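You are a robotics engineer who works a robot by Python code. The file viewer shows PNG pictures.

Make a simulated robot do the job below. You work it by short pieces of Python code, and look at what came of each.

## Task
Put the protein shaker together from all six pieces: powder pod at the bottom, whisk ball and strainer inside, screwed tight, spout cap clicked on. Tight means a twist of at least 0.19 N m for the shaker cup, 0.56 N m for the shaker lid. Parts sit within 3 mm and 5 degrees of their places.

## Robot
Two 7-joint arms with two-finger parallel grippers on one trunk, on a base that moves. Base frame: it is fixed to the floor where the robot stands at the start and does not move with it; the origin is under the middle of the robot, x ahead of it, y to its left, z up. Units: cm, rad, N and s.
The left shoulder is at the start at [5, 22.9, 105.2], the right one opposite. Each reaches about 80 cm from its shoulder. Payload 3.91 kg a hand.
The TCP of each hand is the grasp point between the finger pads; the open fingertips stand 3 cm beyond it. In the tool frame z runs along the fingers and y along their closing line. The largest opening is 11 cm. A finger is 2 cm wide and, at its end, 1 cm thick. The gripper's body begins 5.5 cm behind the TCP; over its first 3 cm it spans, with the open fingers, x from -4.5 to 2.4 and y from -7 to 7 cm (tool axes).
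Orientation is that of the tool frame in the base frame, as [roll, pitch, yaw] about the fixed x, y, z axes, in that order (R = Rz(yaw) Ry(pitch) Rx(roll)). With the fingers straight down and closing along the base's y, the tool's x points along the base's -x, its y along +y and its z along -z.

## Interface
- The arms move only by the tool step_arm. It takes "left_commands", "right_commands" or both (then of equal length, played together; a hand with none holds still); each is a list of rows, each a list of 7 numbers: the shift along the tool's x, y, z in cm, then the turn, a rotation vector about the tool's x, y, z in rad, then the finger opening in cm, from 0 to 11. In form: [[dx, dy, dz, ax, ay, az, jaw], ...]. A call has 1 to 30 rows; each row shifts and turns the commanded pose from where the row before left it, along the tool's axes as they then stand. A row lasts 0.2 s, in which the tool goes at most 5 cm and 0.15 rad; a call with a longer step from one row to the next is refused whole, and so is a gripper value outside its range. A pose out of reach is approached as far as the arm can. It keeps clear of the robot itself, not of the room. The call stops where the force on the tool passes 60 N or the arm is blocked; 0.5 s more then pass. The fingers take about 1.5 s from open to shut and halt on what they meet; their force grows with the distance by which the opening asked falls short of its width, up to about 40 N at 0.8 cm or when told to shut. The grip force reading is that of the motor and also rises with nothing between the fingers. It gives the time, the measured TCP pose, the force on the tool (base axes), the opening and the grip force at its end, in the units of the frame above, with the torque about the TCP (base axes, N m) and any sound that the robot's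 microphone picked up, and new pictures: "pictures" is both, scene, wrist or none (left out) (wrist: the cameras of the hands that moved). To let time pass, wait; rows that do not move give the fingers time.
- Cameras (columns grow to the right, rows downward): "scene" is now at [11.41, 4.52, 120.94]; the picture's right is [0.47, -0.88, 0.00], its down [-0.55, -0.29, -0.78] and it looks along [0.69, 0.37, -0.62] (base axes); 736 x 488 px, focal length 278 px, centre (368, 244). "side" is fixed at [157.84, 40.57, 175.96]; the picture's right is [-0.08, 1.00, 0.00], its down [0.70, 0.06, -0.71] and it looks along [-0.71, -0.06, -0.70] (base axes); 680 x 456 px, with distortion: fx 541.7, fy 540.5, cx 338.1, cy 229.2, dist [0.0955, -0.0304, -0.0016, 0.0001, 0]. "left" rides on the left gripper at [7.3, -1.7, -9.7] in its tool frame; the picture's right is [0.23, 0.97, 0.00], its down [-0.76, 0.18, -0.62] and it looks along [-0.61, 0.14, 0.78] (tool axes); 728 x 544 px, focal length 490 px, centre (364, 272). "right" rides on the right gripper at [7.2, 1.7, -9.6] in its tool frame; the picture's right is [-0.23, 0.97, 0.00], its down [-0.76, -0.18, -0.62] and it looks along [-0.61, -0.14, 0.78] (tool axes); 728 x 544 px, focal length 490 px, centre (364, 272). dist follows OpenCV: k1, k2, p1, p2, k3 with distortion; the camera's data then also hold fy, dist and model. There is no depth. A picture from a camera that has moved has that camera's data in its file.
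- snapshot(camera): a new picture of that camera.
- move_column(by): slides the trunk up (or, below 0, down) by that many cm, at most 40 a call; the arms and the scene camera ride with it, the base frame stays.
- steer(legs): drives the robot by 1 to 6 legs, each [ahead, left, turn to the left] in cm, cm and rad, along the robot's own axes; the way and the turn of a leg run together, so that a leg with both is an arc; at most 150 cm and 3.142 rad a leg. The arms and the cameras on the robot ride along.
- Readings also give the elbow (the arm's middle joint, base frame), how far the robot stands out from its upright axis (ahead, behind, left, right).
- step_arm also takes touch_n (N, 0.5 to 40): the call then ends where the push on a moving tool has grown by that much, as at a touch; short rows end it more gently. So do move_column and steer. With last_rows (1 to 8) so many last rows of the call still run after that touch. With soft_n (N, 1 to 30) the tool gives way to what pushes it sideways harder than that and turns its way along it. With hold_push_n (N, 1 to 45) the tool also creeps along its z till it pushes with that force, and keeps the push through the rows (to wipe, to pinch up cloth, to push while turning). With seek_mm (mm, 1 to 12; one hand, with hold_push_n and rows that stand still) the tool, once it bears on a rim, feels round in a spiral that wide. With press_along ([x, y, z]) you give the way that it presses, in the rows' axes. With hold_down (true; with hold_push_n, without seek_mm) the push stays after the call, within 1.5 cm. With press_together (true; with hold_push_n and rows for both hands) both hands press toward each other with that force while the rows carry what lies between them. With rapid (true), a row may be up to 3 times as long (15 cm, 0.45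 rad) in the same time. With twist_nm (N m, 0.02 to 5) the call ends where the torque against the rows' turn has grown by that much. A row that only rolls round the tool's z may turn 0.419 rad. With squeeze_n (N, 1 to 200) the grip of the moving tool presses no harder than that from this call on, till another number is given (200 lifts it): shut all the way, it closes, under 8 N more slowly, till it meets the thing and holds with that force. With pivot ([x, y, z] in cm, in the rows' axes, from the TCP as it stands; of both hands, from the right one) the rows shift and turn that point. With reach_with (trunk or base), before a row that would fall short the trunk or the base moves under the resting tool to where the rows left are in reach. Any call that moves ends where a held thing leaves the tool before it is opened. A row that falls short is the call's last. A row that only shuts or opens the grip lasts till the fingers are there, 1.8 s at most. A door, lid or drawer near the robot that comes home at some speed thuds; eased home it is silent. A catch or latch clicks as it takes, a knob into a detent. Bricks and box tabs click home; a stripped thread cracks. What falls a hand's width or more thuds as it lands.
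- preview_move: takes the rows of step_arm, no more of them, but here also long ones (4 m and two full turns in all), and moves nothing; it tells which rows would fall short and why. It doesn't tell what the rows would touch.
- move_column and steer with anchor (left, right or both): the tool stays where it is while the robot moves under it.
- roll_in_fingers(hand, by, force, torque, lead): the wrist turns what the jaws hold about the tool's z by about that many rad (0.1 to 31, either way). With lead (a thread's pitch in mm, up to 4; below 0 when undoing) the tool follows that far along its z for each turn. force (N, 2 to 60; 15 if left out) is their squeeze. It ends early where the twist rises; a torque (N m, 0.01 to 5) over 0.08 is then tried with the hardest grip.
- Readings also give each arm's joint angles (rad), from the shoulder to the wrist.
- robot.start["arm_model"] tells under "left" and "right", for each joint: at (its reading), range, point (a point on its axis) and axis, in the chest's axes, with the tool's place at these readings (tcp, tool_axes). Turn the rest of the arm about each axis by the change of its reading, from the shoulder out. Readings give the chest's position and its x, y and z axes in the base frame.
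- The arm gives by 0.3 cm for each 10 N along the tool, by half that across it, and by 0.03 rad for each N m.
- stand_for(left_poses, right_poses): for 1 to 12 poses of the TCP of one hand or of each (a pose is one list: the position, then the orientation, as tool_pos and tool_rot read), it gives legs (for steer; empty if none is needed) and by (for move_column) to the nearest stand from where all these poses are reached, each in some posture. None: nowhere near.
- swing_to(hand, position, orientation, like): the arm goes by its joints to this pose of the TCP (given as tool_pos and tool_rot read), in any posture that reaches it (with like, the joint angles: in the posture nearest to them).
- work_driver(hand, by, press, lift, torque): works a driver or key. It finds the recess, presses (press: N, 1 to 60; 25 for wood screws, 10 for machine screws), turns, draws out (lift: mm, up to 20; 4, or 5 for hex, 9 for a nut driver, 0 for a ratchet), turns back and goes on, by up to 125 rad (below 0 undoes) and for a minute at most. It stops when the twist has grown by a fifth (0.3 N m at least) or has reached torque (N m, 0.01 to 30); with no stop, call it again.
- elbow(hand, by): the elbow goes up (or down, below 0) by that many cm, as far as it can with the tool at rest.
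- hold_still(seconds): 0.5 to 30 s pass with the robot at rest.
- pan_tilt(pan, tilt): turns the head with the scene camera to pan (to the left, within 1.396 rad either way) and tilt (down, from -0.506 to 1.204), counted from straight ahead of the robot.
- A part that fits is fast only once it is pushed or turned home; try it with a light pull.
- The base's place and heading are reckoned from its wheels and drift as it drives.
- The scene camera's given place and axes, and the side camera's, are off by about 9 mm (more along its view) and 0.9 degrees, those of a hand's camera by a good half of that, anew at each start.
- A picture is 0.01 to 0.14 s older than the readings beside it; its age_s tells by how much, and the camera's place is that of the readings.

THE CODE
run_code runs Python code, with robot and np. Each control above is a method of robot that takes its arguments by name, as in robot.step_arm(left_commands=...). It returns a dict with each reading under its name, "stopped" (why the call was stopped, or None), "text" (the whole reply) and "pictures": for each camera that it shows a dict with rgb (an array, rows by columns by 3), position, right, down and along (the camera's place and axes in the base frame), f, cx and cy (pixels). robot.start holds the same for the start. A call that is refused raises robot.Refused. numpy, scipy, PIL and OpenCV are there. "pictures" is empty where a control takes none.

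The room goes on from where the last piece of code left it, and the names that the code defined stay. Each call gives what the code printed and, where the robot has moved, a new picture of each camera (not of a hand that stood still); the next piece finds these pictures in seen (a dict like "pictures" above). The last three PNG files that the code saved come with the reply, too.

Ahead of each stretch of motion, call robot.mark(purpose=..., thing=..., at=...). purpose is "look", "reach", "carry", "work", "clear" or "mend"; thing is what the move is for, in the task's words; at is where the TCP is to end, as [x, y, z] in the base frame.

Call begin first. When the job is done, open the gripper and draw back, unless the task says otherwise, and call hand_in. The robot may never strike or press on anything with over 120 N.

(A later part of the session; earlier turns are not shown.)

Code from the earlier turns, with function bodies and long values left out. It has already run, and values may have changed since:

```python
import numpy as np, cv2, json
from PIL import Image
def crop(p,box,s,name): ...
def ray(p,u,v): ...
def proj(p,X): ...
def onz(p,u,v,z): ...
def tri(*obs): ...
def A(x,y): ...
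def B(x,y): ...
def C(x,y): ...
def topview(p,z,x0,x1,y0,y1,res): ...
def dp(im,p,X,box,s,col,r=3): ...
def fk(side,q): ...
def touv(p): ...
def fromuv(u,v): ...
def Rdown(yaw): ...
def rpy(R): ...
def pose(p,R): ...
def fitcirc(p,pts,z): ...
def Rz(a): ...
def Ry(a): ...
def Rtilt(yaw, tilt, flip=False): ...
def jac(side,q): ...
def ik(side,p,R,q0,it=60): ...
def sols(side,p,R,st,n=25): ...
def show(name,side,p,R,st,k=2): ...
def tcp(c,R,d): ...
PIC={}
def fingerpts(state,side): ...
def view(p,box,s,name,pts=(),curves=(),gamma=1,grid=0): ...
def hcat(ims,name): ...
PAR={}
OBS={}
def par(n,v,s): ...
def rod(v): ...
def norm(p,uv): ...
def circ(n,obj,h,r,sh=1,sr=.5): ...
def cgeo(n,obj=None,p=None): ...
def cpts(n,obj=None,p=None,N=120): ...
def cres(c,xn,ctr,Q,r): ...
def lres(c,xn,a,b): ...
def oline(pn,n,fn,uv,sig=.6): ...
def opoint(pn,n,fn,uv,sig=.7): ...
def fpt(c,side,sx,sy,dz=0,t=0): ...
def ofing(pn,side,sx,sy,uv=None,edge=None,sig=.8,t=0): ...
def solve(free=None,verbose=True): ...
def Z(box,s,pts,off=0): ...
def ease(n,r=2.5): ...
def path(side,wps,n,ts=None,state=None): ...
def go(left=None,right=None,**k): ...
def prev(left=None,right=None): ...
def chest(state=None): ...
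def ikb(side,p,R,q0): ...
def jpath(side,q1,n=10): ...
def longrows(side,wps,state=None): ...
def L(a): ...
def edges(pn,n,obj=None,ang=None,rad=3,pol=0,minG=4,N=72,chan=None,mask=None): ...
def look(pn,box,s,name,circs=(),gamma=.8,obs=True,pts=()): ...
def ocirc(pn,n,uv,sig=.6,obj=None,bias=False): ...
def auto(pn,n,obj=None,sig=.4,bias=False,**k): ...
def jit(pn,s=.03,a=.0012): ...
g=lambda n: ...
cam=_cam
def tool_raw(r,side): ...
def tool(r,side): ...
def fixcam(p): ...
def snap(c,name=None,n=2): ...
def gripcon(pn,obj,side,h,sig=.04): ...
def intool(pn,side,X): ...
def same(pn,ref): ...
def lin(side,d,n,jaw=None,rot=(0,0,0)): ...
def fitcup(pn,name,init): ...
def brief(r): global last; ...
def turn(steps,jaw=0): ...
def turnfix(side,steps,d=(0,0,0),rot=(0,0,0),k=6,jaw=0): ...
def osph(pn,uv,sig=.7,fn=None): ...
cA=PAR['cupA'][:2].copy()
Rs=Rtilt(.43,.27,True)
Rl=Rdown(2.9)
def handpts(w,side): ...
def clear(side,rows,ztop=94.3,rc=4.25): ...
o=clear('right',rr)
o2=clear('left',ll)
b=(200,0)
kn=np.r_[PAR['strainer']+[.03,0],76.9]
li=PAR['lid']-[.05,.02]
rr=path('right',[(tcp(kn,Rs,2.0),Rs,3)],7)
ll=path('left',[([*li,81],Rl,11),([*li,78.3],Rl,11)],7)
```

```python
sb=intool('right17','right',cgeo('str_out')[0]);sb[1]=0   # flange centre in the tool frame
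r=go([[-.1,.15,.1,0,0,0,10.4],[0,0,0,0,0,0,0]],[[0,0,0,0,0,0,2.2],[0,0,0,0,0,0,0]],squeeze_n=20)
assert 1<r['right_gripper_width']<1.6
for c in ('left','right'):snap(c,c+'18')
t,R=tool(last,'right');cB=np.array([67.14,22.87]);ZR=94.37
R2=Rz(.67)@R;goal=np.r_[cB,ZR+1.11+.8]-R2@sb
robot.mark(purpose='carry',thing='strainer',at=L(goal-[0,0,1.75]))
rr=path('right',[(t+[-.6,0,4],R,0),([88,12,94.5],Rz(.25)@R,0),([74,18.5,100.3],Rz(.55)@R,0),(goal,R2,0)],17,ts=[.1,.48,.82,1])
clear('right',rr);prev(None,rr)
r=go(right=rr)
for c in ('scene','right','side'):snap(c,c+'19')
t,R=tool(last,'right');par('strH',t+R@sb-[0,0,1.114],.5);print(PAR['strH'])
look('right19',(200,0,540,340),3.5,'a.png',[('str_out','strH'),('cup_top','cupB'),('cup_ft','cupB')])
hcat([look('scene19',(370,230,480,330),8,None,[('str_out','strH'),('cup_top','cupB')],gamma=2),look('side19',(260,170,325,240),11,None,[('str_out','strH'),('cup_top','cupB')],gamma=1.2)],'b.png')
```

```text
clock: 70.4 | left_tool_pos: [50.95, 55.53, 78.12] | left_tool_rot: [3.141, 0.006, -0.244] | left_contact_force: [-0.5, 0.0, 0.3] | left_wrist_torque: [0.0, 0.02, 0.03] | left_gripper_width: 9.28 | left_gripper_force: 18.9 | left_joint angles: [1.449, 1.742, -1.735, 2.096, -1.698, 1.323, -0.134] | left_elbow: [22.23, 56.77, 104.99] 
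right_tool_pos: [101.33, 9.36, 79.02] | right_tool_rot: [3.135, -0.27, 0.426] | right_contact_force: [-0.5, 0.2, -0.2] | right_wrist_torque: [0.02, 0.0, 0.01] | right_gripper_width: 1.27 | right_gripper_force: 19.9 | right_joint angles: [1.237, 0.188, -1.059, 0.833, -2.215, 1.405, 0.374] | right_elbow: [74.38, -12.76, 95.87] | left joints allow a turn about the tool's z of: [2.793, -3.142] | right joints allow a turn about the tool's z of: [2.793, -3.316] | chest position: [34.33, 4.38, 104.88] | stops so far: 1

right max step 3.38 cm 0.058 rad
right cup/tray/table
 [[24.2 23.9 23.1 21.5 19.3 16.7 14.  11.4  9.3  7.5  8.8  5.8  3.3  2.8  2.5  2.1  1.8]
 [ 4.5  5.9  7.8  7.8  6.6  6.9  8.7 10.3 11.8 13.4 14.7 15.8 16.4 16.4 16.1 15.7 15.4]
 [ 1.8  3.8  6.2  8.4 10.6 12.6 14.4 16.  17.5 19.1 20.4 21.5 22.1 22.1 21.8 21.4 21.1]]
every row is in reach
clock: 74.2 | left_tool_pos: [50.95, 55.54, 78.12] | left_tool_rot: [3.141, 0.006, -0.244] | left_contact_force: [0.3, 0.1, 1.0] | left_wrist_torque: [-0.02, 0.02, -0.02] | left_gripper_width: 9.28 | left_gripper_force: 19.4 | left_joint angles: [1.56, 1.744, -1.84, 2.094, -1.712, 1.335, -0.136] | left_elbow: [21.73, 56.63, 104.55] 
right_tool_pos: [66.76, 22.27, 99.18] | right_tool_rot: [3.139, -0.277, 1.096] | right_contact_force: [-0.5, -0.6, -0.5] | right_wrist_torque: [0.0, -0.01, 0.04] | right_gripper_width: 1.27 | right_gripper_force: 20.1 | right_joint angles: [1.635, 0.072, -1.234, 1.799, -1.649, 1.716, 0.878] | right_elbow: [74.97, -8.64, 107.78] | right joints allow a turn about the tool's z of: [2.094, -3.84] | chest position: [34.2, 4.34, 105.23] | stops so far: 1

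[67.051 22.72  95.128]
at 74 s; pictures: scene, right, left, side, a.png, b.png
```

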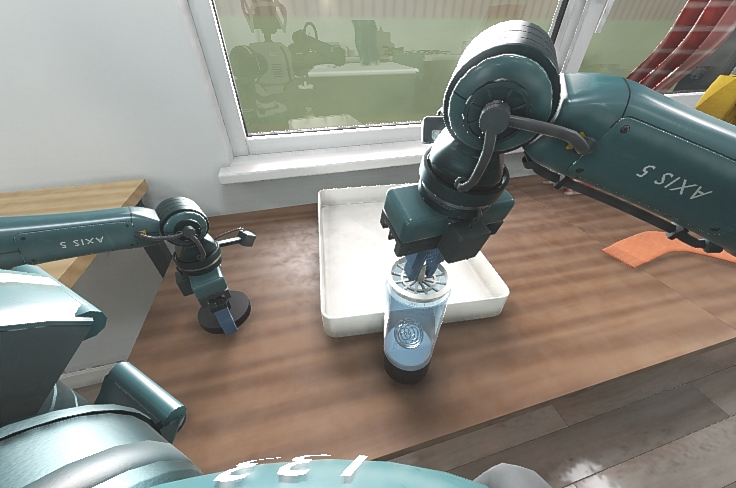

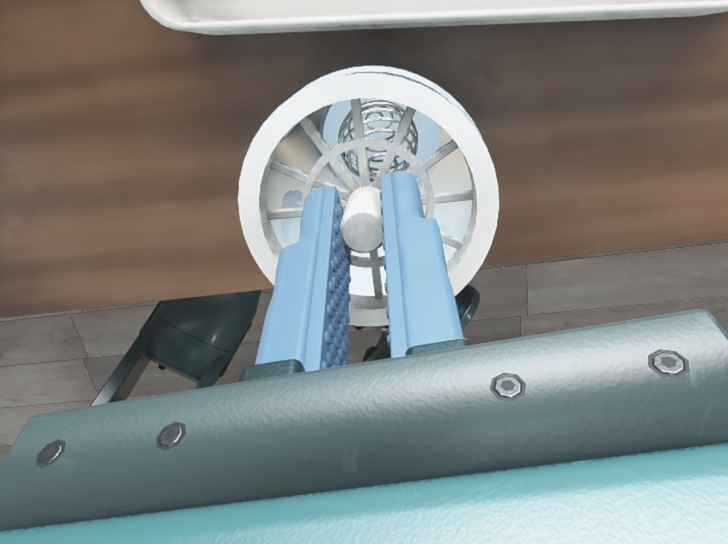

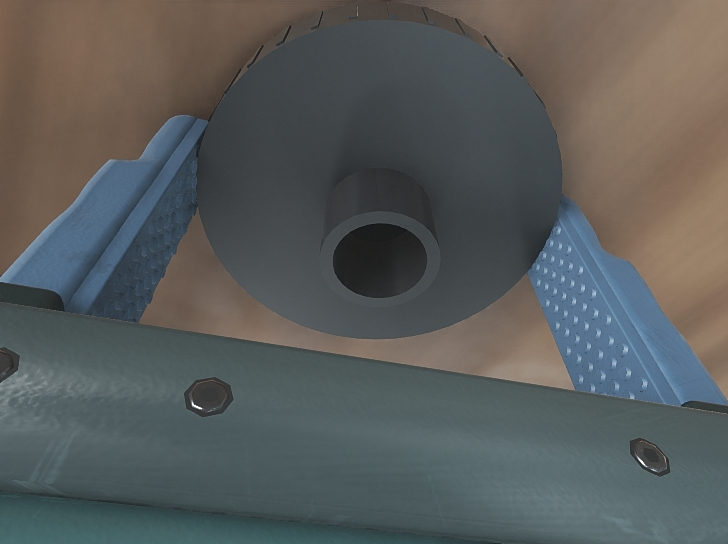

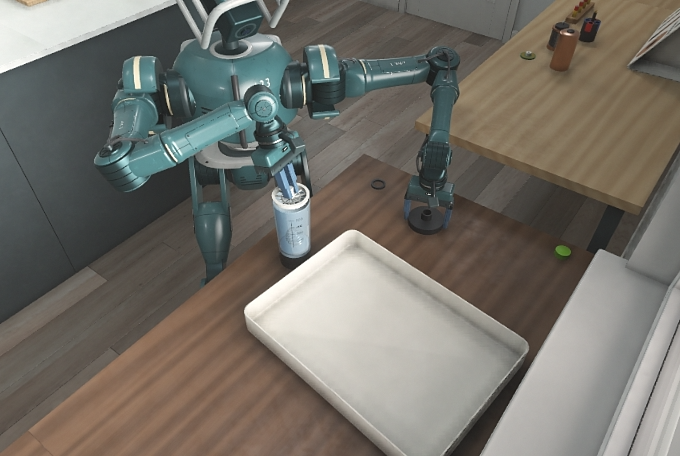

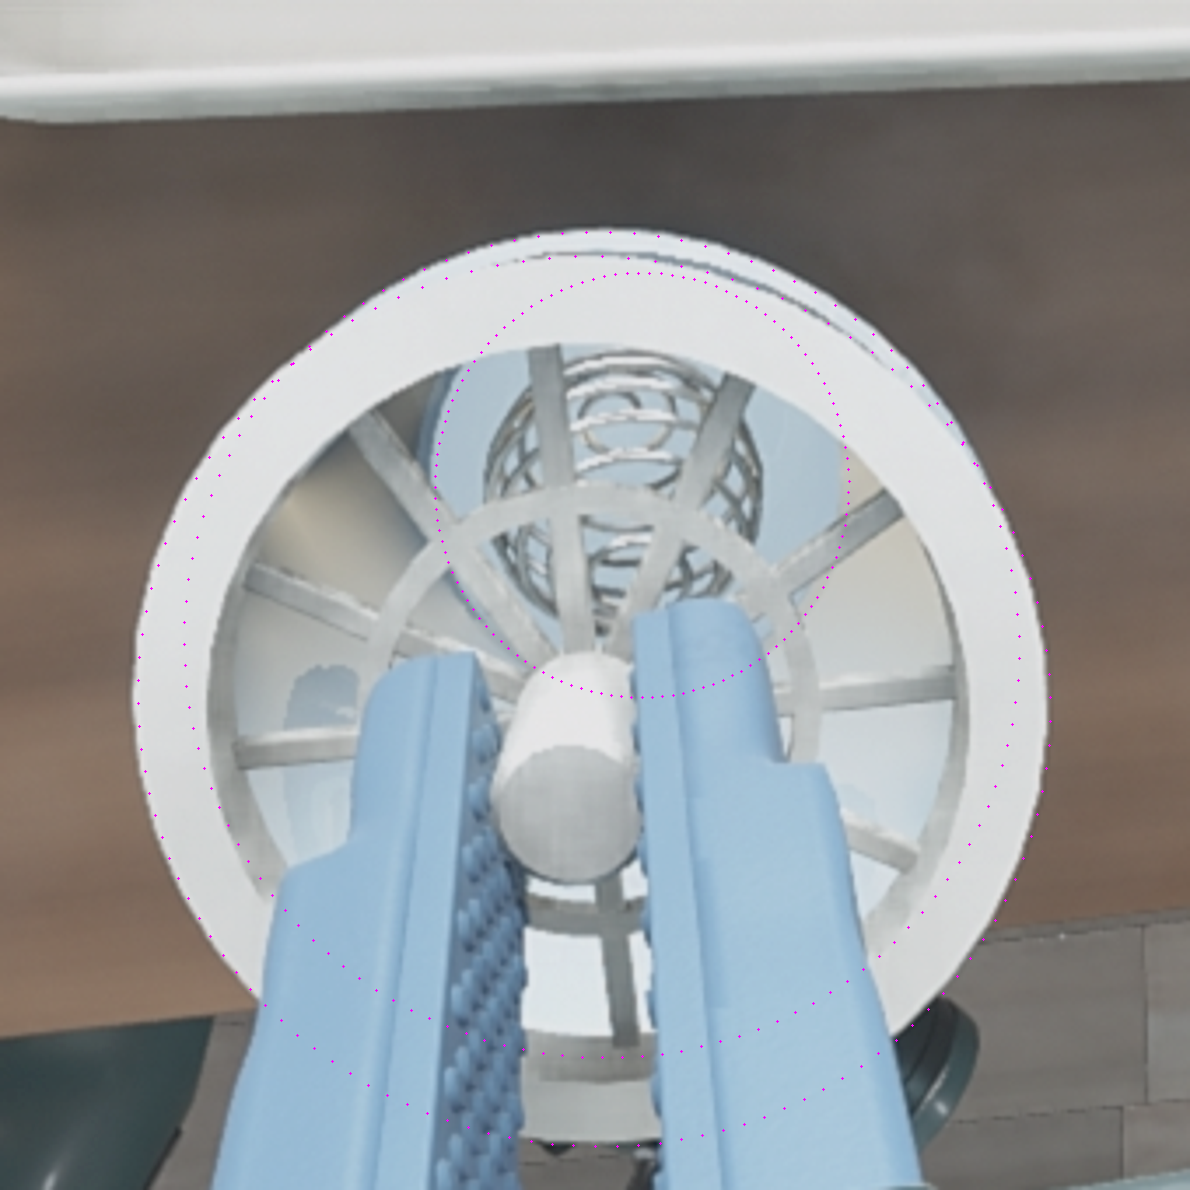

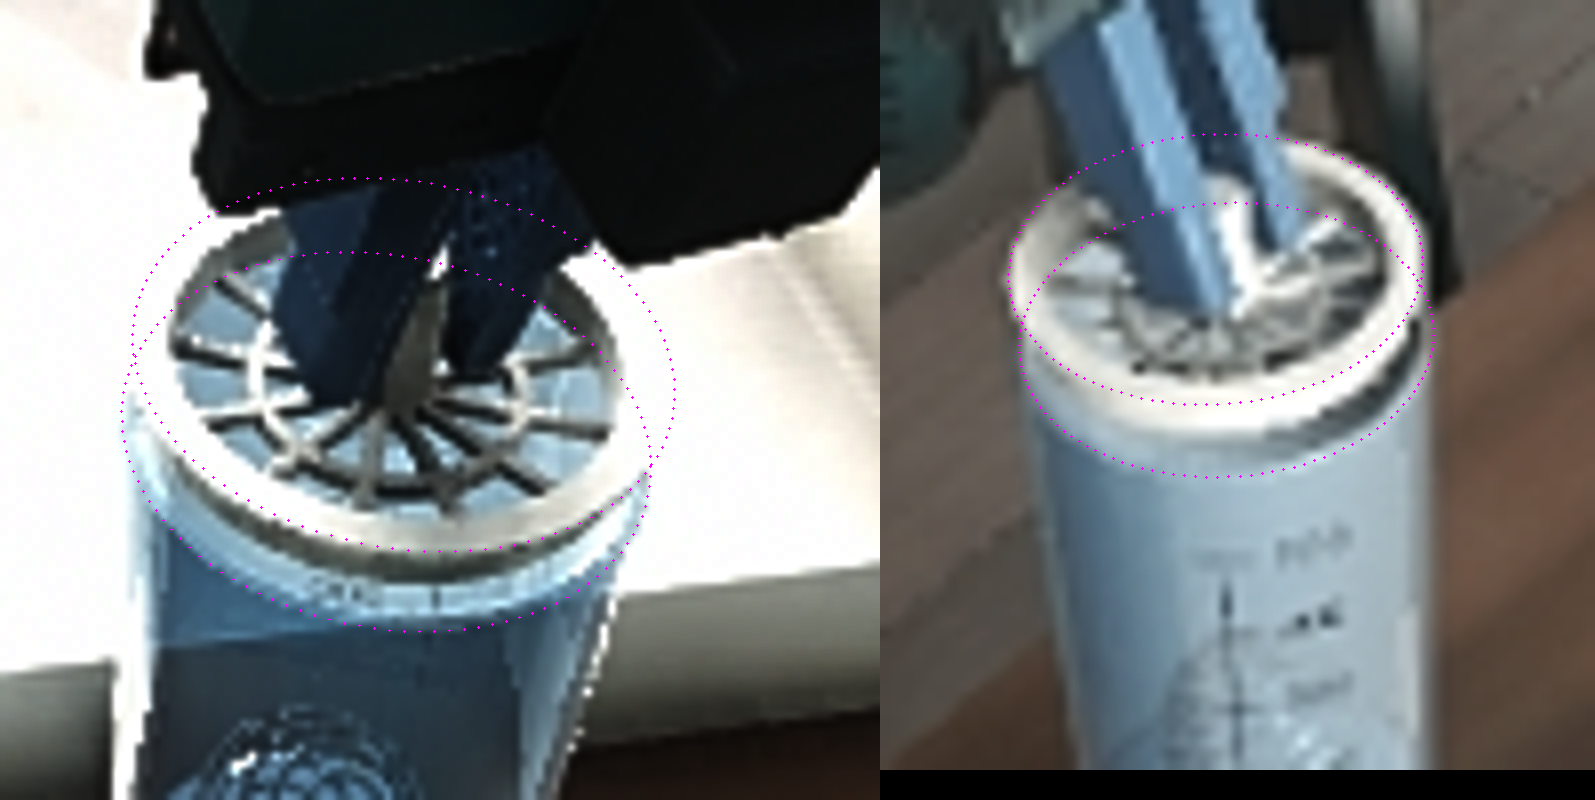

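```python
r=go(right=lin('right',[.08,.14,-.5],2)+lin('right',[0,0,-.8],3)+lin('right',[0,0,-.8],7),touch_n=2.5)
for c in ('scene','right','side'):snap(c,c+'20')
t,R=tool(last,'right');par('strH',t+R@sb-[0,0,1.114],.5);print(PAR['strH'])
hcat([look('scene20',(370,230,480,330),8,None,[('str_out','strH')],gamma=2),look('side20',(260,170,325,240),11,None,[('str_out','strH')],gamma=1.2)],'b.png')
```

```text
clock: 75.7 | left_tool_pos: [50.94, 55.54, 78.12] | left_tool_rot: [3.141, 0.006, -0.244] | left_contact_force: [0.0, 0.5, -0.1] | left_wrist_torque: [0.0, 0.01, 0.02] | left_gripper_width: 9.28 | left_gripper_force: 18.3 | left_joint angles: [1.56, 1.744, -1.84, 2.094, -1.712, 1.335, -0.136] | left_elbow: [21.73, 56.63, 104.55] 
right_tool_pos: [66.88, 22.35, 98.4] | right_tool_rot: [3.138, -0.277, 1.093] | right_contact_force: [-0.1, 0.5, 0.2] | right_wrist_torque: [0.03, 0.02, 0.02] | right_gripper_width: 1.27 | right_gripper_force: 20.3 | right_joint angles: [1.623, 0.072, -1.248, 1.803, -1.663, 1.703, 0.878] | right_elbow: [74.99, -8.89, 107.46] | right joints allow a turn about the tool's z of: [2.094, -3.84] | chest position: [34.2, 4.33, 105.23] | stops so far: 1 | stopped in row 5 (right hand): the force on the tool changed by as much as was asked; the commanded pose now lies on the row's line, as far along as the tool got

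[67.1   22.853 94.362]
at 76 s; pictures: scene, right, side, b.png
```

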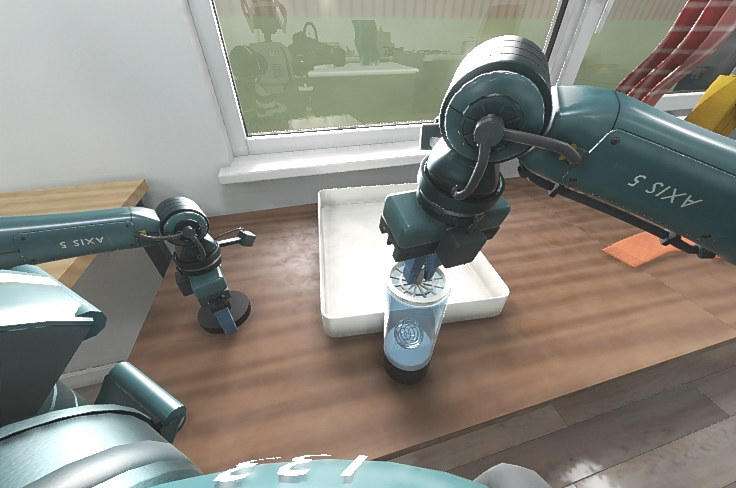

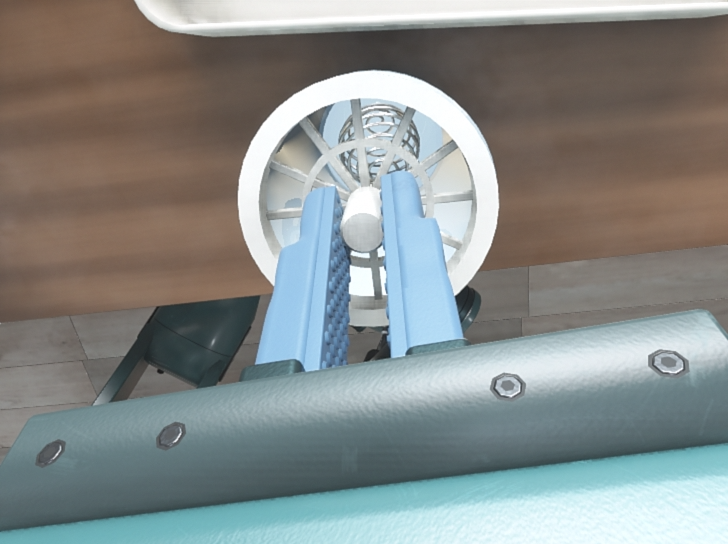

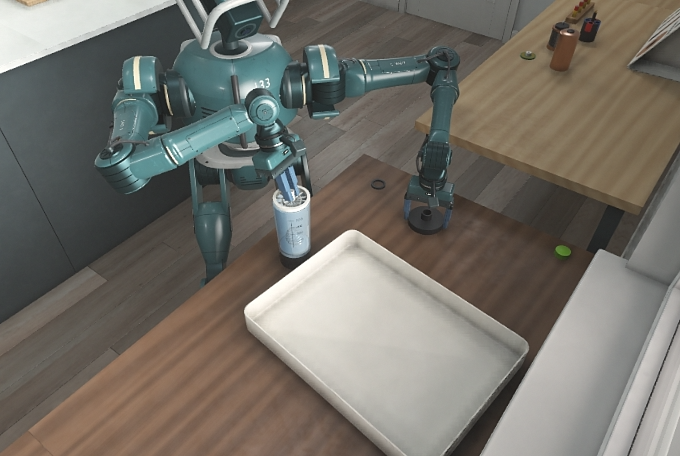

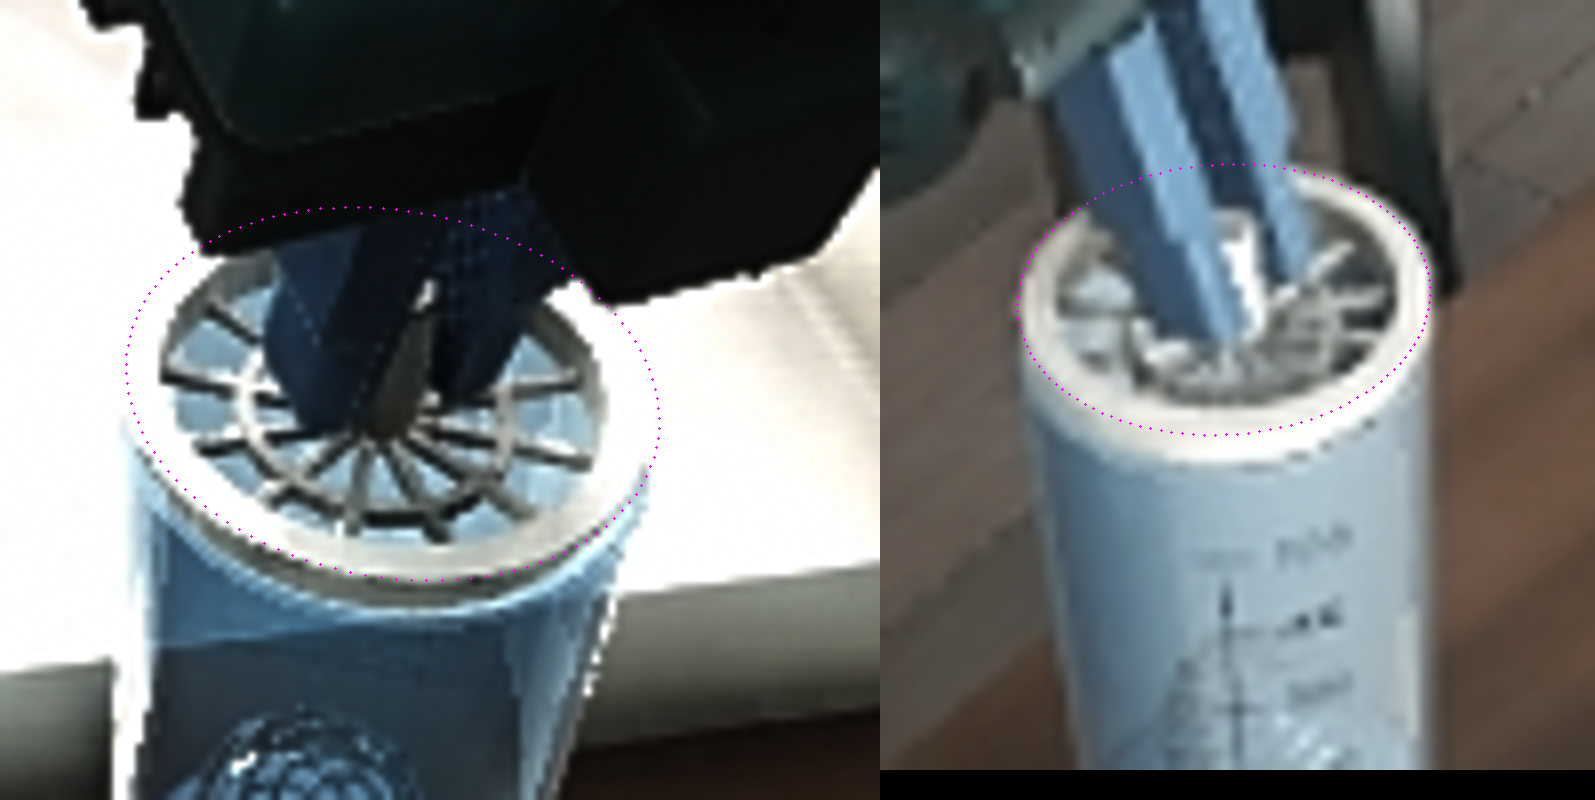

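```python
for pn in ('right19','right20','scene19'):jit(pn,.06,.001)
same('scene20','scene19')
def stretch(pn,box,s,lo,hi,circs=()):
    c=cam(pn);c['rgb']=np.clip((c['rgb'].astype(float)-lo)/(hi-lo)*255,0,255).astype(np.uint8)
    return view(c,box,s,None,curves=[cpts(*n,c) for n in circs])
snap('right','tmp',6);PIC['right20']['rgb']=PIC['tmp']['rgb']
cc=[('cup_top','cupB'),('cup_ft','cupB')]
Image.fromarray(np.vstack([stretch('right19',(260,55,500,175),6,130,240,cc),stretch('right20',(260,55,500,175),6,150,256,cc+[('str_out','strH')])])).save('a.png')
snap('scene','tmp',6);PIC['scene20']['rgb']=PIC['tmp']['rgb']
hcat([stretch('scene19',(378,255,458,320),10,60,256),stretch('scene20',(378,255,458,320),10,60,256)],'b.png')
```

```text
at 76 s; pictures: a.png, b.png
```

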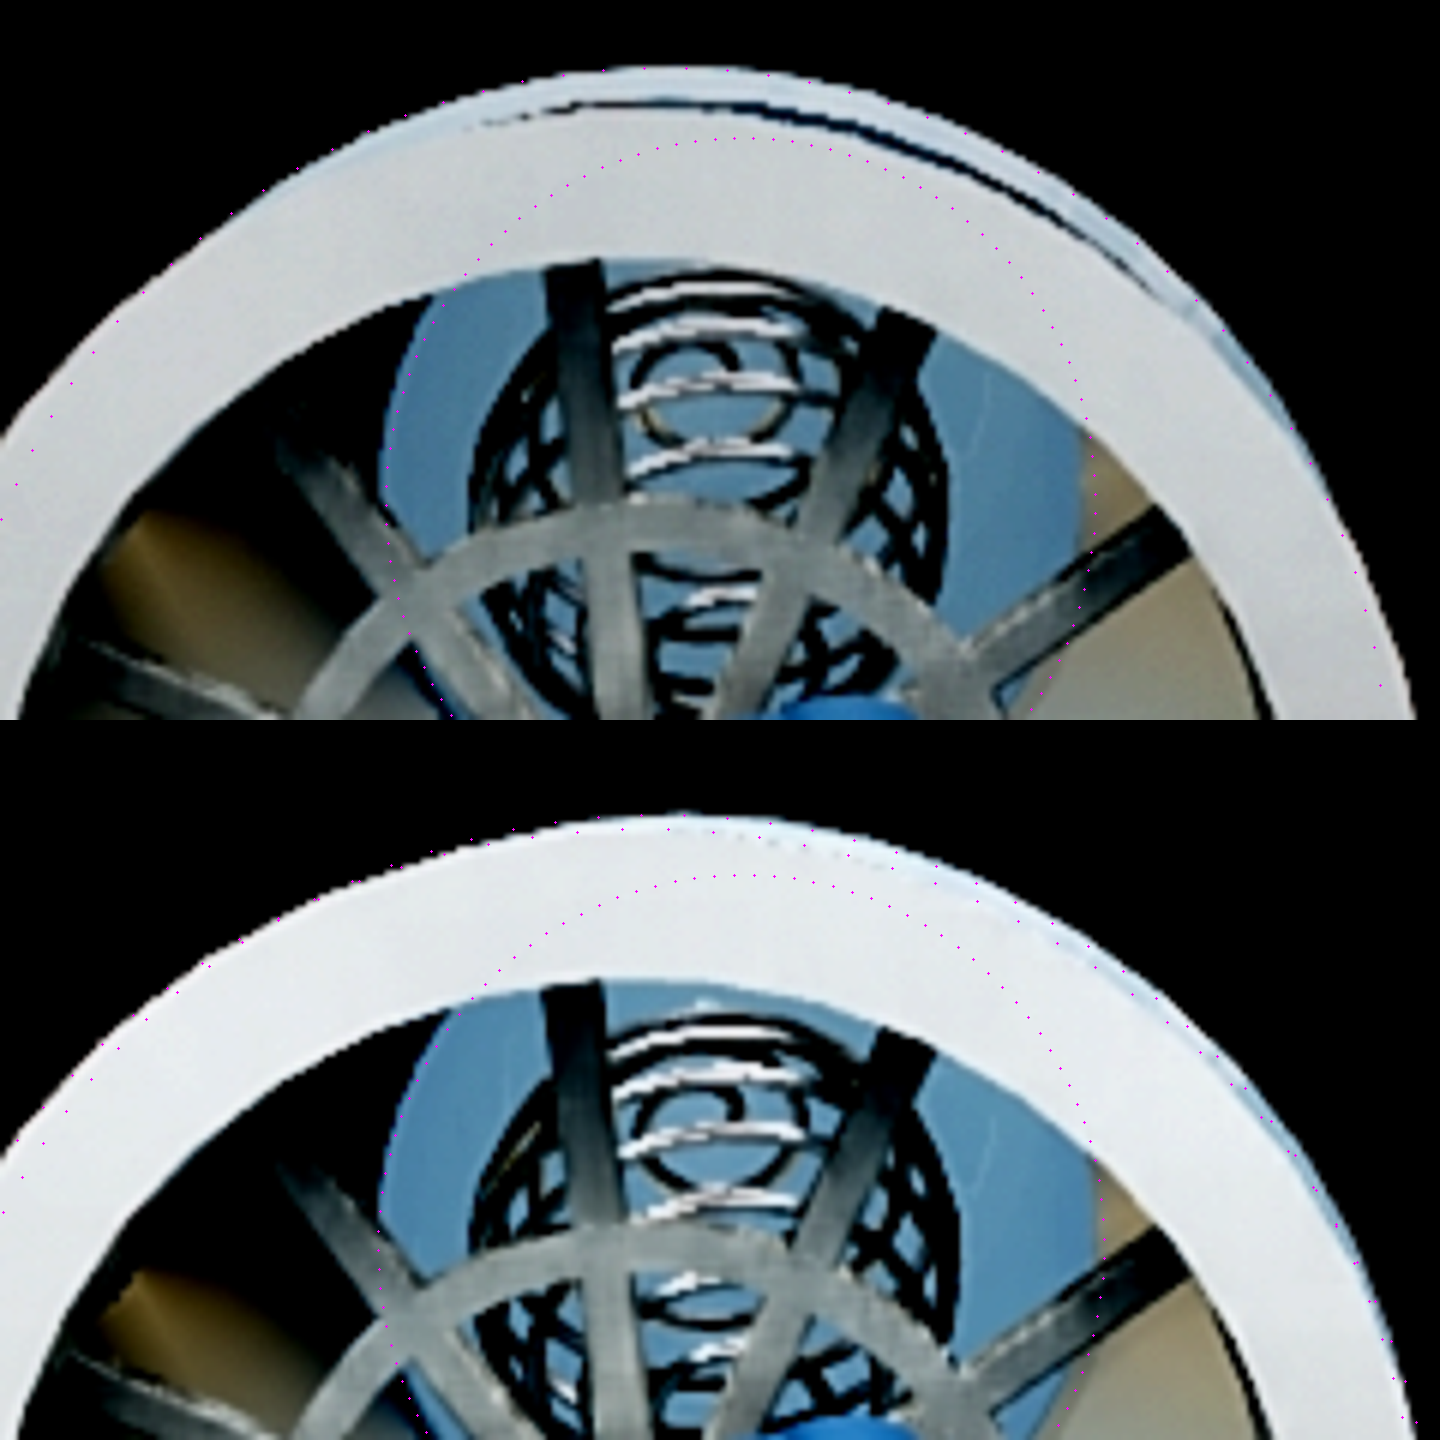

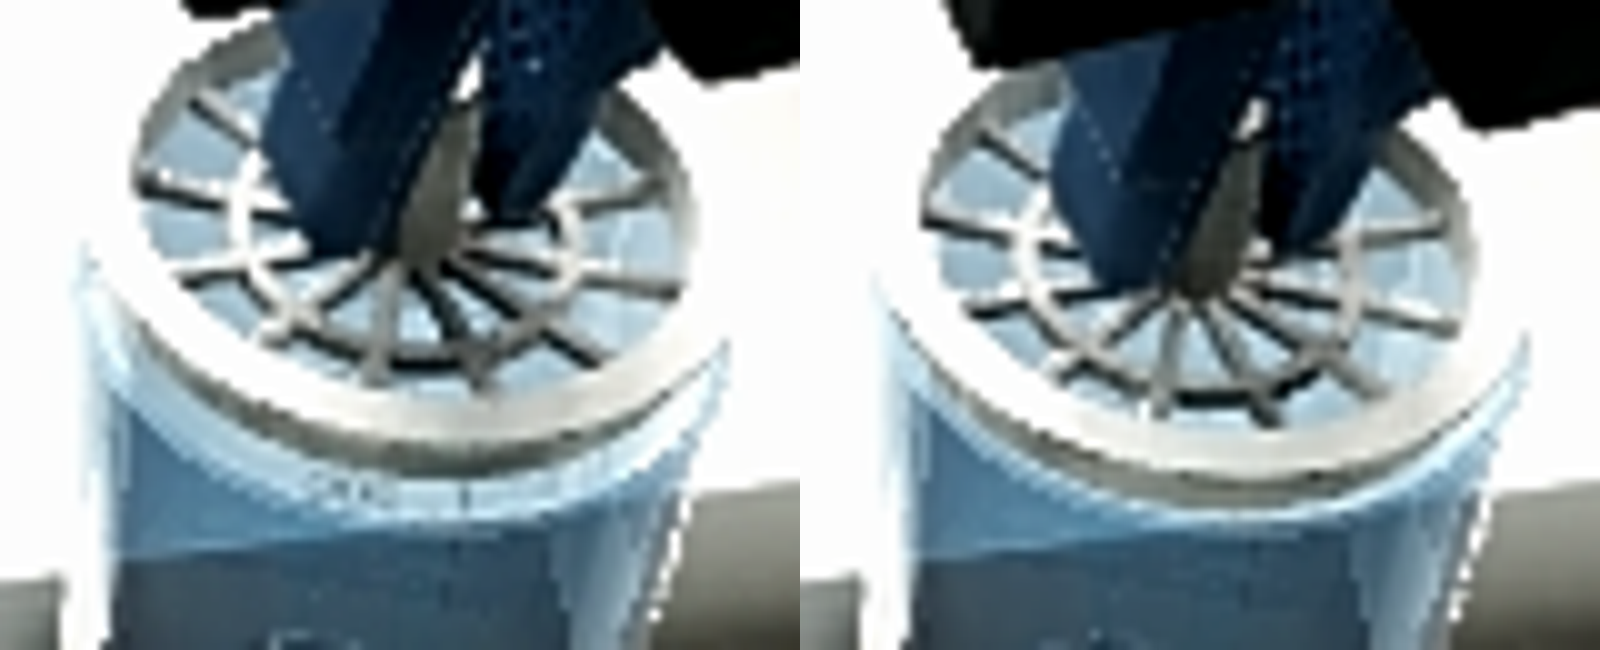

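```python
for pn,ang in (('right19',(-50,45)),('right20',(-50,5))):
    t,R=tool(PIC[pn]['state'],'right')
    par('tc',[67.13,22.86,79.53],np.array([1,1,.04]));par('ts',t+R@sb-[0,0,1.114],np.array([1,1,.04]))
    msk=(lambda u,v:315<u<475 and v<125) if pn=='right19' else (lambda u,v:385<u<485 and v<150)
    n=[auto(pn,'cup_top','tc',pol=-1,mask=msk,N=144),auto(pn,'str_out','ts',pol=-1,minG=10,mask=lambda u,v:(u<285 and v<270) or (u>478 and 175<v<270)),auto(pn,'str_in','ts',pol=1,minG=8,ang=(-70,70))]
    solve(['tc','ts'],False);print(pn,n,PAR['tc'],PAR['ts'],PAR['tc'][:2]-PAR['ts'][:2],[OBS[(pn,k)][0](cam(pn)).std().round(2) for k in('cup_top','str_out','str_in')])
    OBS.pop((pn,'cup_top'))
    print(auto(pn,'cup_ft','tc',pol=-1,chan=[-1,0,1],minG=4,rad=4,mask=lambda u,v:(u<335 and 106<v<136) or (u>425 and (128<v<145 or 165<v<175)),N=144));solve(['tc'],False);print(' floor',PAR['tc'])
    for k in [k for k in OBS if k[0]==pn]:OBS.pop(k)
for k in('tc','ts','cup7','cup8','cup9','cup10','cup11','cup@left'):PAR.pop(k,None)
```

```text
right19 [32, 26, 28] [67.161 22.835 79.524] [67.028 22.749 95.129] [0.133 0.085] [np.float64(0.19), np.float64(0.23), np.float64(0.53)]
11
 floor [67.082 23.025 79.535]
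right20 [22, 26, 28] [67.171 22.834 79.532] [67.08  22.874 94.333] [ 0.09 -0.04] [np.float64(0.19), np.float64(0.28), np.float64(0.37)]
13
 floor [67.148 23.03  79.545]
at 76 s; pictures: none, as the robot has not moved
```

```python
r=go(right=lin('right',[.1,0,.02],1)+lin('right',[0,0,-1.2],10),touch_n=5)
for c in ('scene','right','side'):snap(c,c+'21')
t,R=tool(last,'right');par('strH',t+R@sb-[0,0,1.114],.5);print(PAR['strH'])
hcat([stretch('scene21',(378,255,458,320),10,60,256),look('side21',(260,170,325,240),11,None,[('str_out','strH')],gamma=1.2)],'b.png')
```

```text
clock: 77.3 | left_tool_pos: [50.94, 55.53, 78.12] | left_tool_rot: [3.141, 0.006, -0.244] | left_contact_force: [0.5, -0.3, -0.3] | left_wrist_torque: [0.03, 0.01, 0.01] | left_gripper_width: 9.28 | left_gripper_force: 18.0 | left_joint angles: [1.56, 1.744, -1.838, 2.094, -1.712, 1.335, -0.136] | left_elbow: [21.73, 56.63, 104.55] 
right_tool_pos: [66.83, 22.39, 98.36] | right_tool_rot: [3.138, -0.284, 1.095] | right_contact_force: [-0.1, -1.2, 0.4] | right_wrist_torque: [0.01, 0.03, -0.03] | right_gripper_width: 1.27 | right_gripper_force: 20.1 | right_joint angles: [1.623, 0.075, -1.25, 1.806, -1.67, 1.698, 0.876] | right_elbow: [75.15, -9.19, 107.36] | right joints allow a turn about the tool's z of: [2.094, -3.84] | chest position: [34.2, 4.34, 105.22] | stops so far: 1 | stopped in row 5 (right hand): the force on the tool changed by as much as was asked; the commanded pose now lies on the row's line, as far along as the tool got

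[67.176 22.905 94.333]
at 77 s; pictures: scene, side, b.png
```

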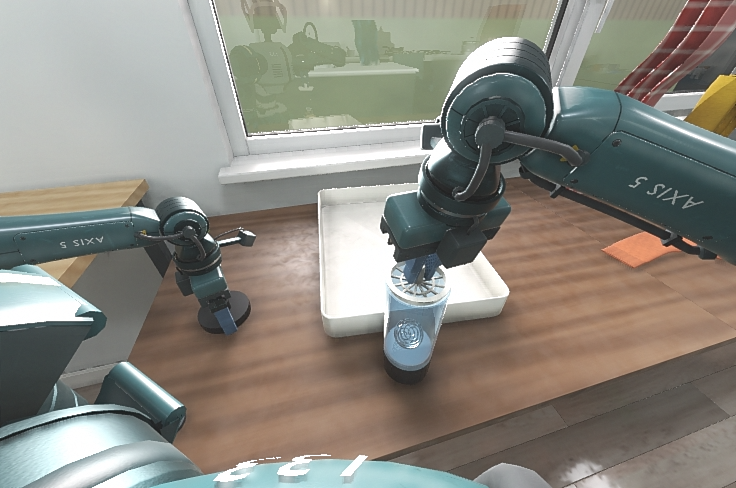

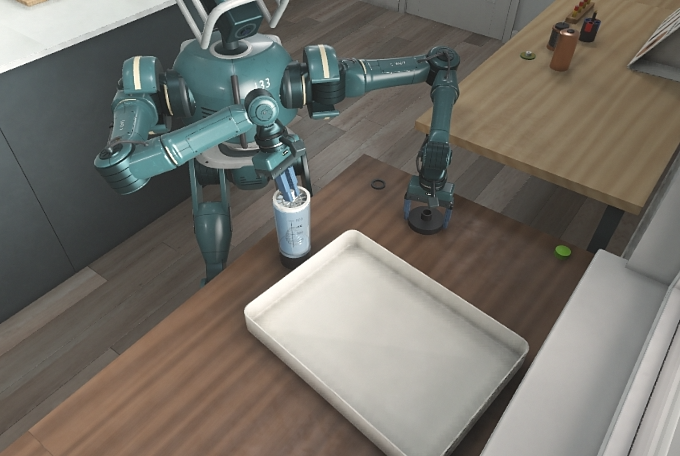

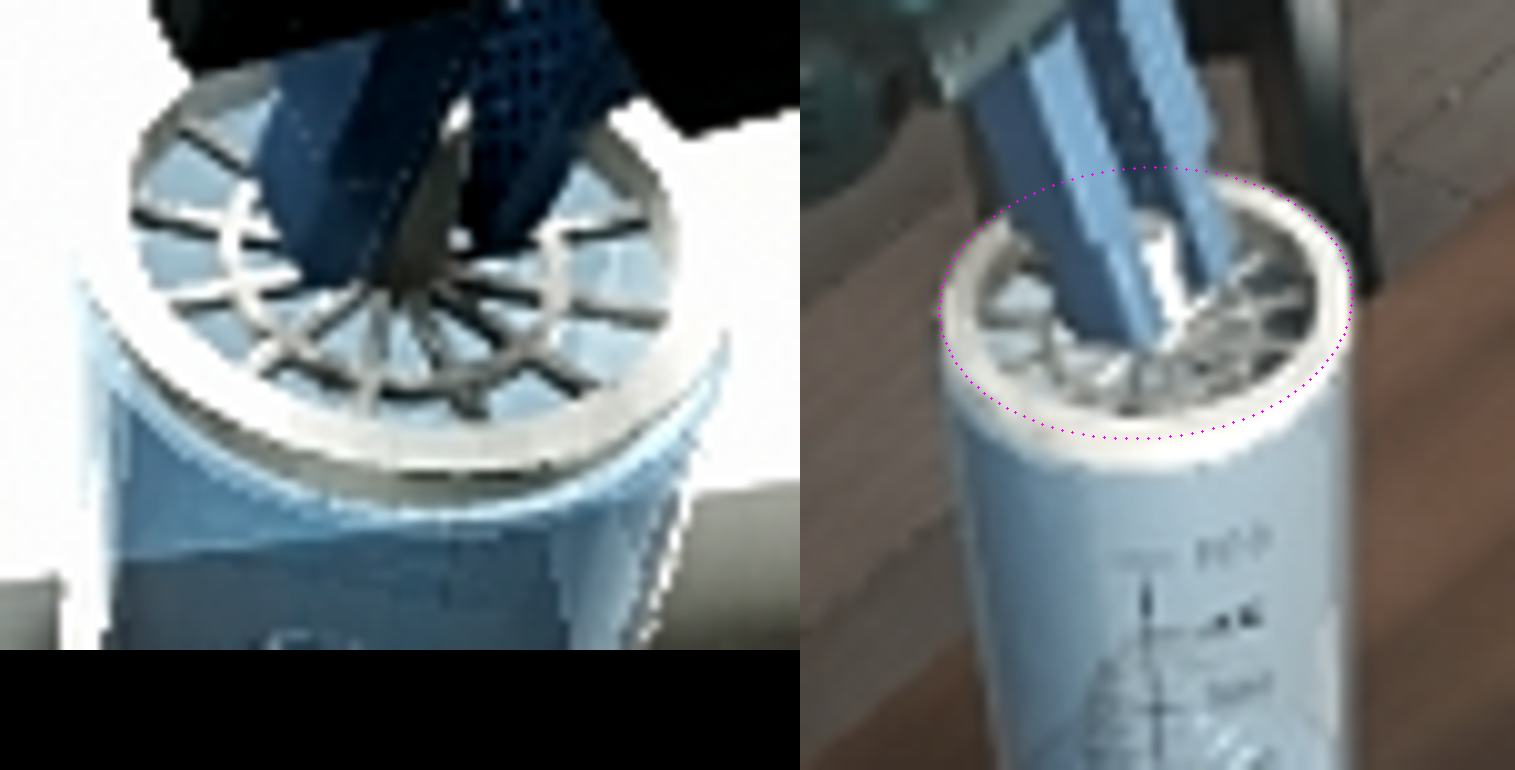

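```python
jit('right21',.06,.001);same('scene21','scene19')
def fitstr(pn,tilt=True,cup=True):
    t,R=tool(PIC[pn]['state'],'right')
    par('tc',[67.13,22.86,79.53],np.array([1,1,.04]));par('ts',[*(t+R@sb-[0,0,1.114]),0,0],np.array([1,1,.1,.05,.05]))
    for it in range(2):
        n=[auto(pn,'cup_top','tc',pol=-1,mask=lambda u,v:400<u<480 and v<150,N=144) if cup else 0,auto(pn,'str_out','ts',pol=-1,minG=10,mask=lambda u,v:(u<300 and v<270) or (u>478 and 185<v<270)),auto(pn,'str_in','ts',pol=1,minG=8,ang=(-70,70)),auto(pn,'knob','ts',pol=-1,minG=8,ang=(140,220))]
        solve(['tc','ts'],False)
    print(pn,n,PAR['tc'],PAR['ts'],PAR['tc'][:2]-PAR['ts'][:2])
    for k in [k for k in OBS if k[0]==pn]:OBS.pop(k)
for pn in('right19','right20','right21'):fitstr(pn)
Image.fromarray(np.vstack([stretch('right20',(230,55,510,175),5,150,256),stretch('right21',(230,55,510,175),5,150,256)])).save('a.png')
d=np.dstack([g('right19'),g('right21'),g('right21')]).astype(np.uint8);crop(d,(220,50,520,340),4,'b.png')
circ('str_bot','strainer',0,3.85,.02,.2)
for k in('19','20','21'):
    pn='scene'+k;t,R=tool(PIC[pn]['state'],'right');par('ts',t+R@sb-[0,0,1.114],np.array([1,1,.04]))
    auto(pn,'str_out','ts',pol=-1,ang=(-50,50),rad=1.5);auto(pn,'str_in','ts',pol=1,ang=(-125,125),rad=1.5,bias=True);auto(pn,'str_bot','ts',pol=1,ang=(-45,45),rad=1.5)
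    solve(['ts','str_bot'],False);print(PAR['ts'],PAR['str_bot'])
    for k in [k for k in OBS if k[0]==pn]:OBS.pop(k)
print(PAR['cup_in'],PAR['cup_top'])
```

```text
right19 [18, 27, 28, 17] [67.154 22.856 79.531] [67.018 22.745 95.106 -0.001  0.016] [0.136 0.11 ]
right20 [17, 26, 29, 17] [67.168 22.841 79.532] [67.066 22.869 94.315  0.     0.021] [ 0.101 -0.028]
right21 [17, 27, 29, 17] [67.182 22.814 79.532] [67.168 22.922 94.302  0.004  0.013] [ 0.013 -0.108]
[66.927 22.772 95.129] [0.002 3.781]
[67.026 22.929 94.364] [0.002 3.759]
[67.121 22.943 94.333] [0.001 3.765]
[14.699  4.02 ] [14.85   4.241]
at 77 s; pictures: a.png, b.png
```

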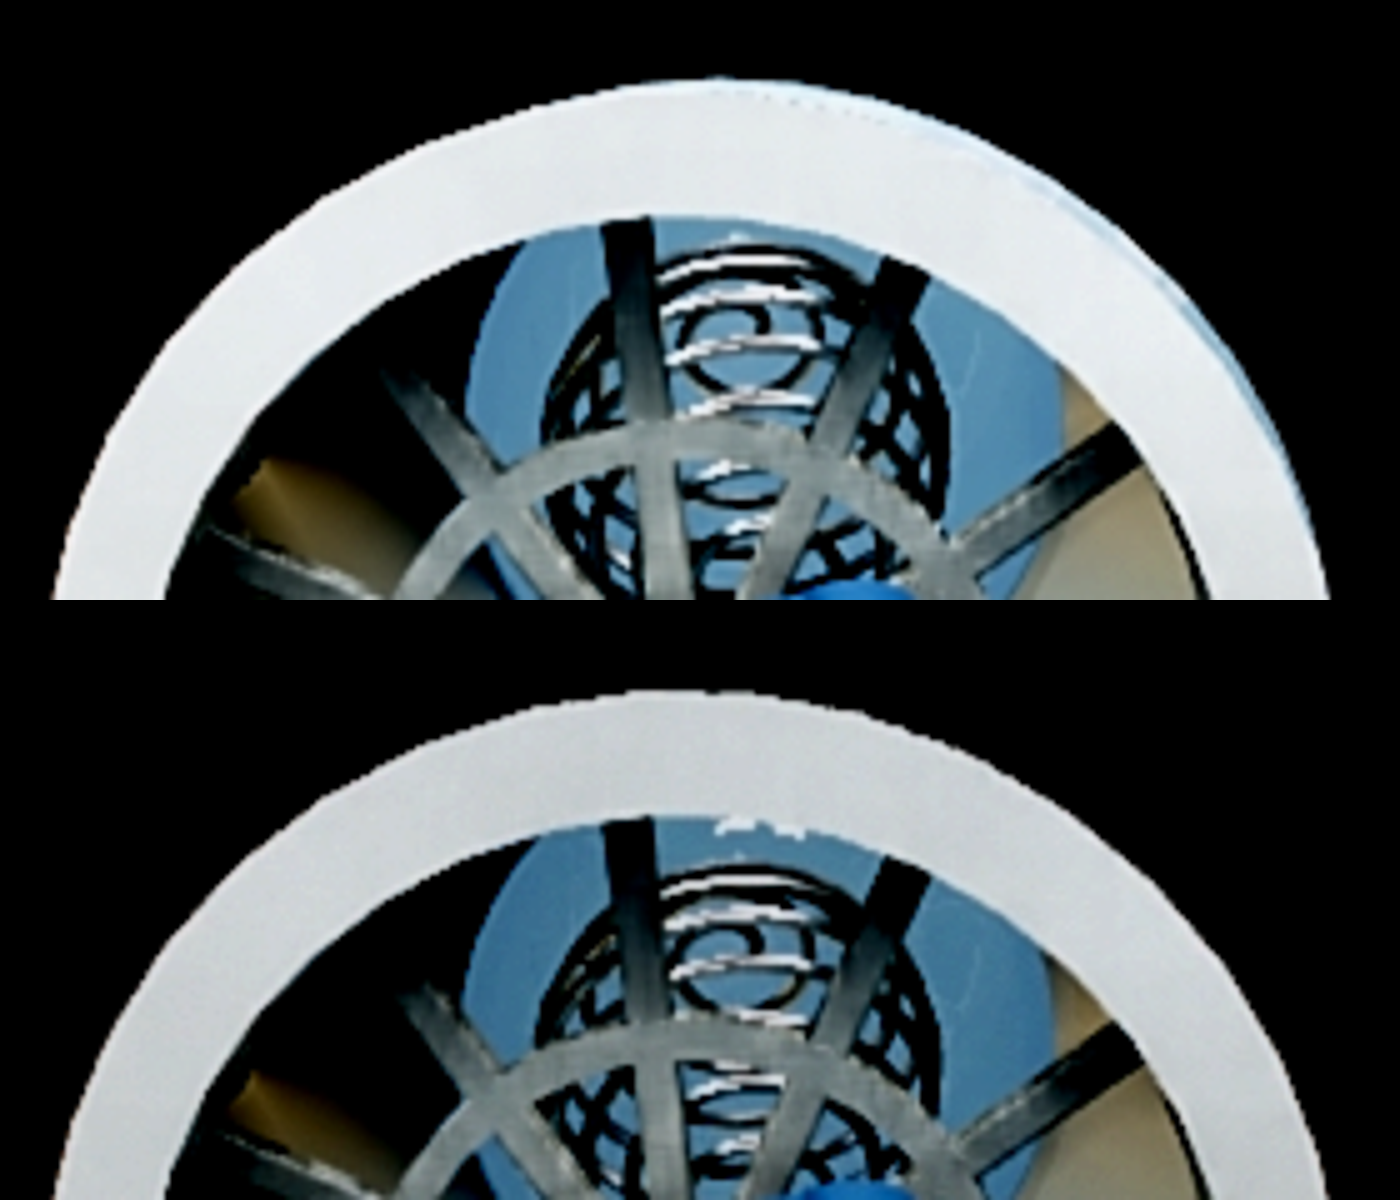

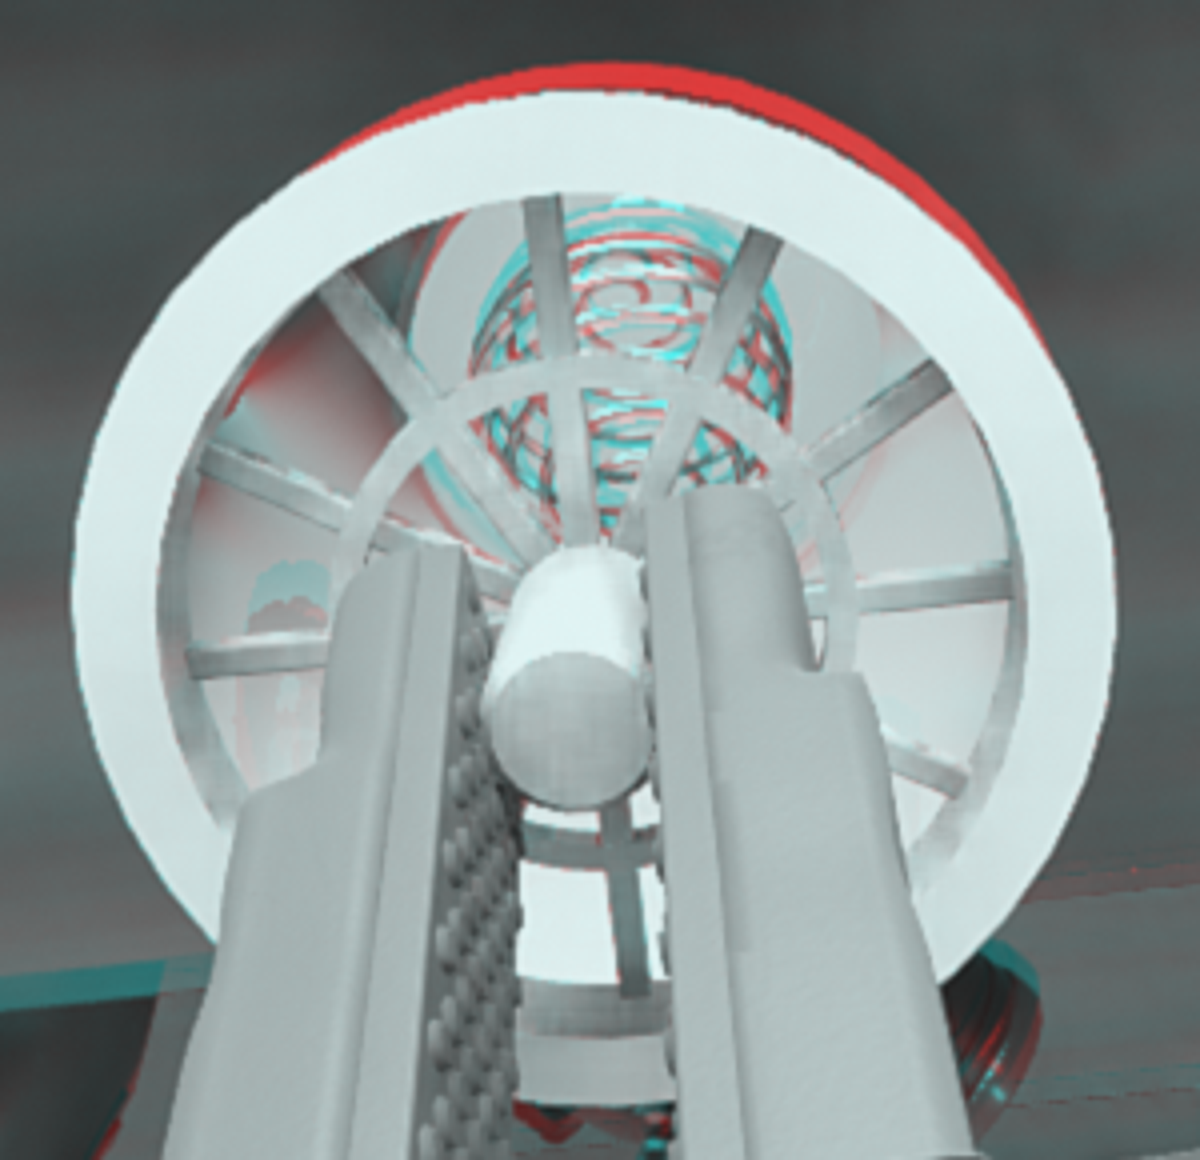

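```python
r=go(right=lin('right',[-.02,-.13,.08],1))
t,R=tool(last,'right');print(t+R@sb-[0,0,1.114])
r=go(right=[[0,0,0,0,0,0,0]]*7,hold_push_n=4,press_along=L(R.T@[0,0,-1]))
for c in ('scene','right','side'):snap(c,c+'22')
t,R=tool(last,'right');par('strH',t+R@sb-[0,0,1.114],.5);print(PAR['strH'])
hcat([stretch('scene22',(378,255,458,320),10,60,256),look('side22',(260,170,325,240),11,None,[('str_out','strH')],gamma=1.2)],'b.png')
```

```text
clock: 77.7 | left_tool_pos: [50.94, 55.54, 78.13] | left_tool_rot: [3.141, 0.006, -0.244] | left_contact_force: [-0.4, 0.7, -0.2] | left_wrist_torque: [0.0, -0.01, -0.02] | left_gripper_width: 9.28 | left_gripper_force: 18.2 | left_joint angles: [1.56, 1.744, -1.838, 2.094, -1.712, 1.335, -0.136] | left_elbow: [21.73, 56.63, 104.55] 
right_tool_pos: [66.92, 22.24, 98.43] | right_tool_rot: [3.134, -0.273, 1.095] | right_contact_force: [0.3, -0.4, -0.6] | right_wrist_torque: [-0.01, 0.01, 0.01] | right_gripper_width: 1.27 | right_gripper_force: 19.8 | right_joint angles: [1.627, 0.072, -1.25, 1.799, -1.662, 1.709, 0.874] | right_elbow: [75.05, -8.78, 107.76] | right joints allow a turn about the tool's z of: [2.094, -3.84] | chest position: [34.2, 4.34, 105.23] | stops so far: 1

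[67.233 22.739 94.398]
clock: 79.3 | left_tool_pos: [50.93, 55.53, 78.12] | left_tool_rot: [3.141, 0.006, -0.244] | left_contact_force: [-0.4, -0.1, 0.3] | left_mean force: [0.11, -0.16, 0.06] | left_wrist_torque: [-0.02, 0.0, -0.01] | left_gripper_width: 9.28 | left_gripper_force: 18.6 | left_joint angles: [1.559, 1.744, -1.84, 2.094, -1.712, 1.335, -0.136] | left_elbow: [21.73, 56.63, 104.55] 
right_tool_pos: [66.81, 22.25, 98.35] | right_tool_rot: [3.129, -0.272, 1.097] | right_contact_force: [0.2, -0.1, 4.4] | right_mean force: [-0.05, 0.1, 3.28] | right_wrist_torque: [-0.14, -0.03, 0.01] | right_gripper_width: 1.27 | right_gripper_force: 20.2 | right_joint angles: [1.627, 0.072, -1.253, 1.801, -1.663, 1.709, 0.874] | right_elbow: [74.97, -8.87, 107.5] | right joints allow a turn about the tool's z of: [2.094, -3.84] | chest position: [34.18, 4.33, 105.23] | stops so far: 1

[67.186 22.714 94.307]
at 79 s; pictures: scene, side, b.png
```

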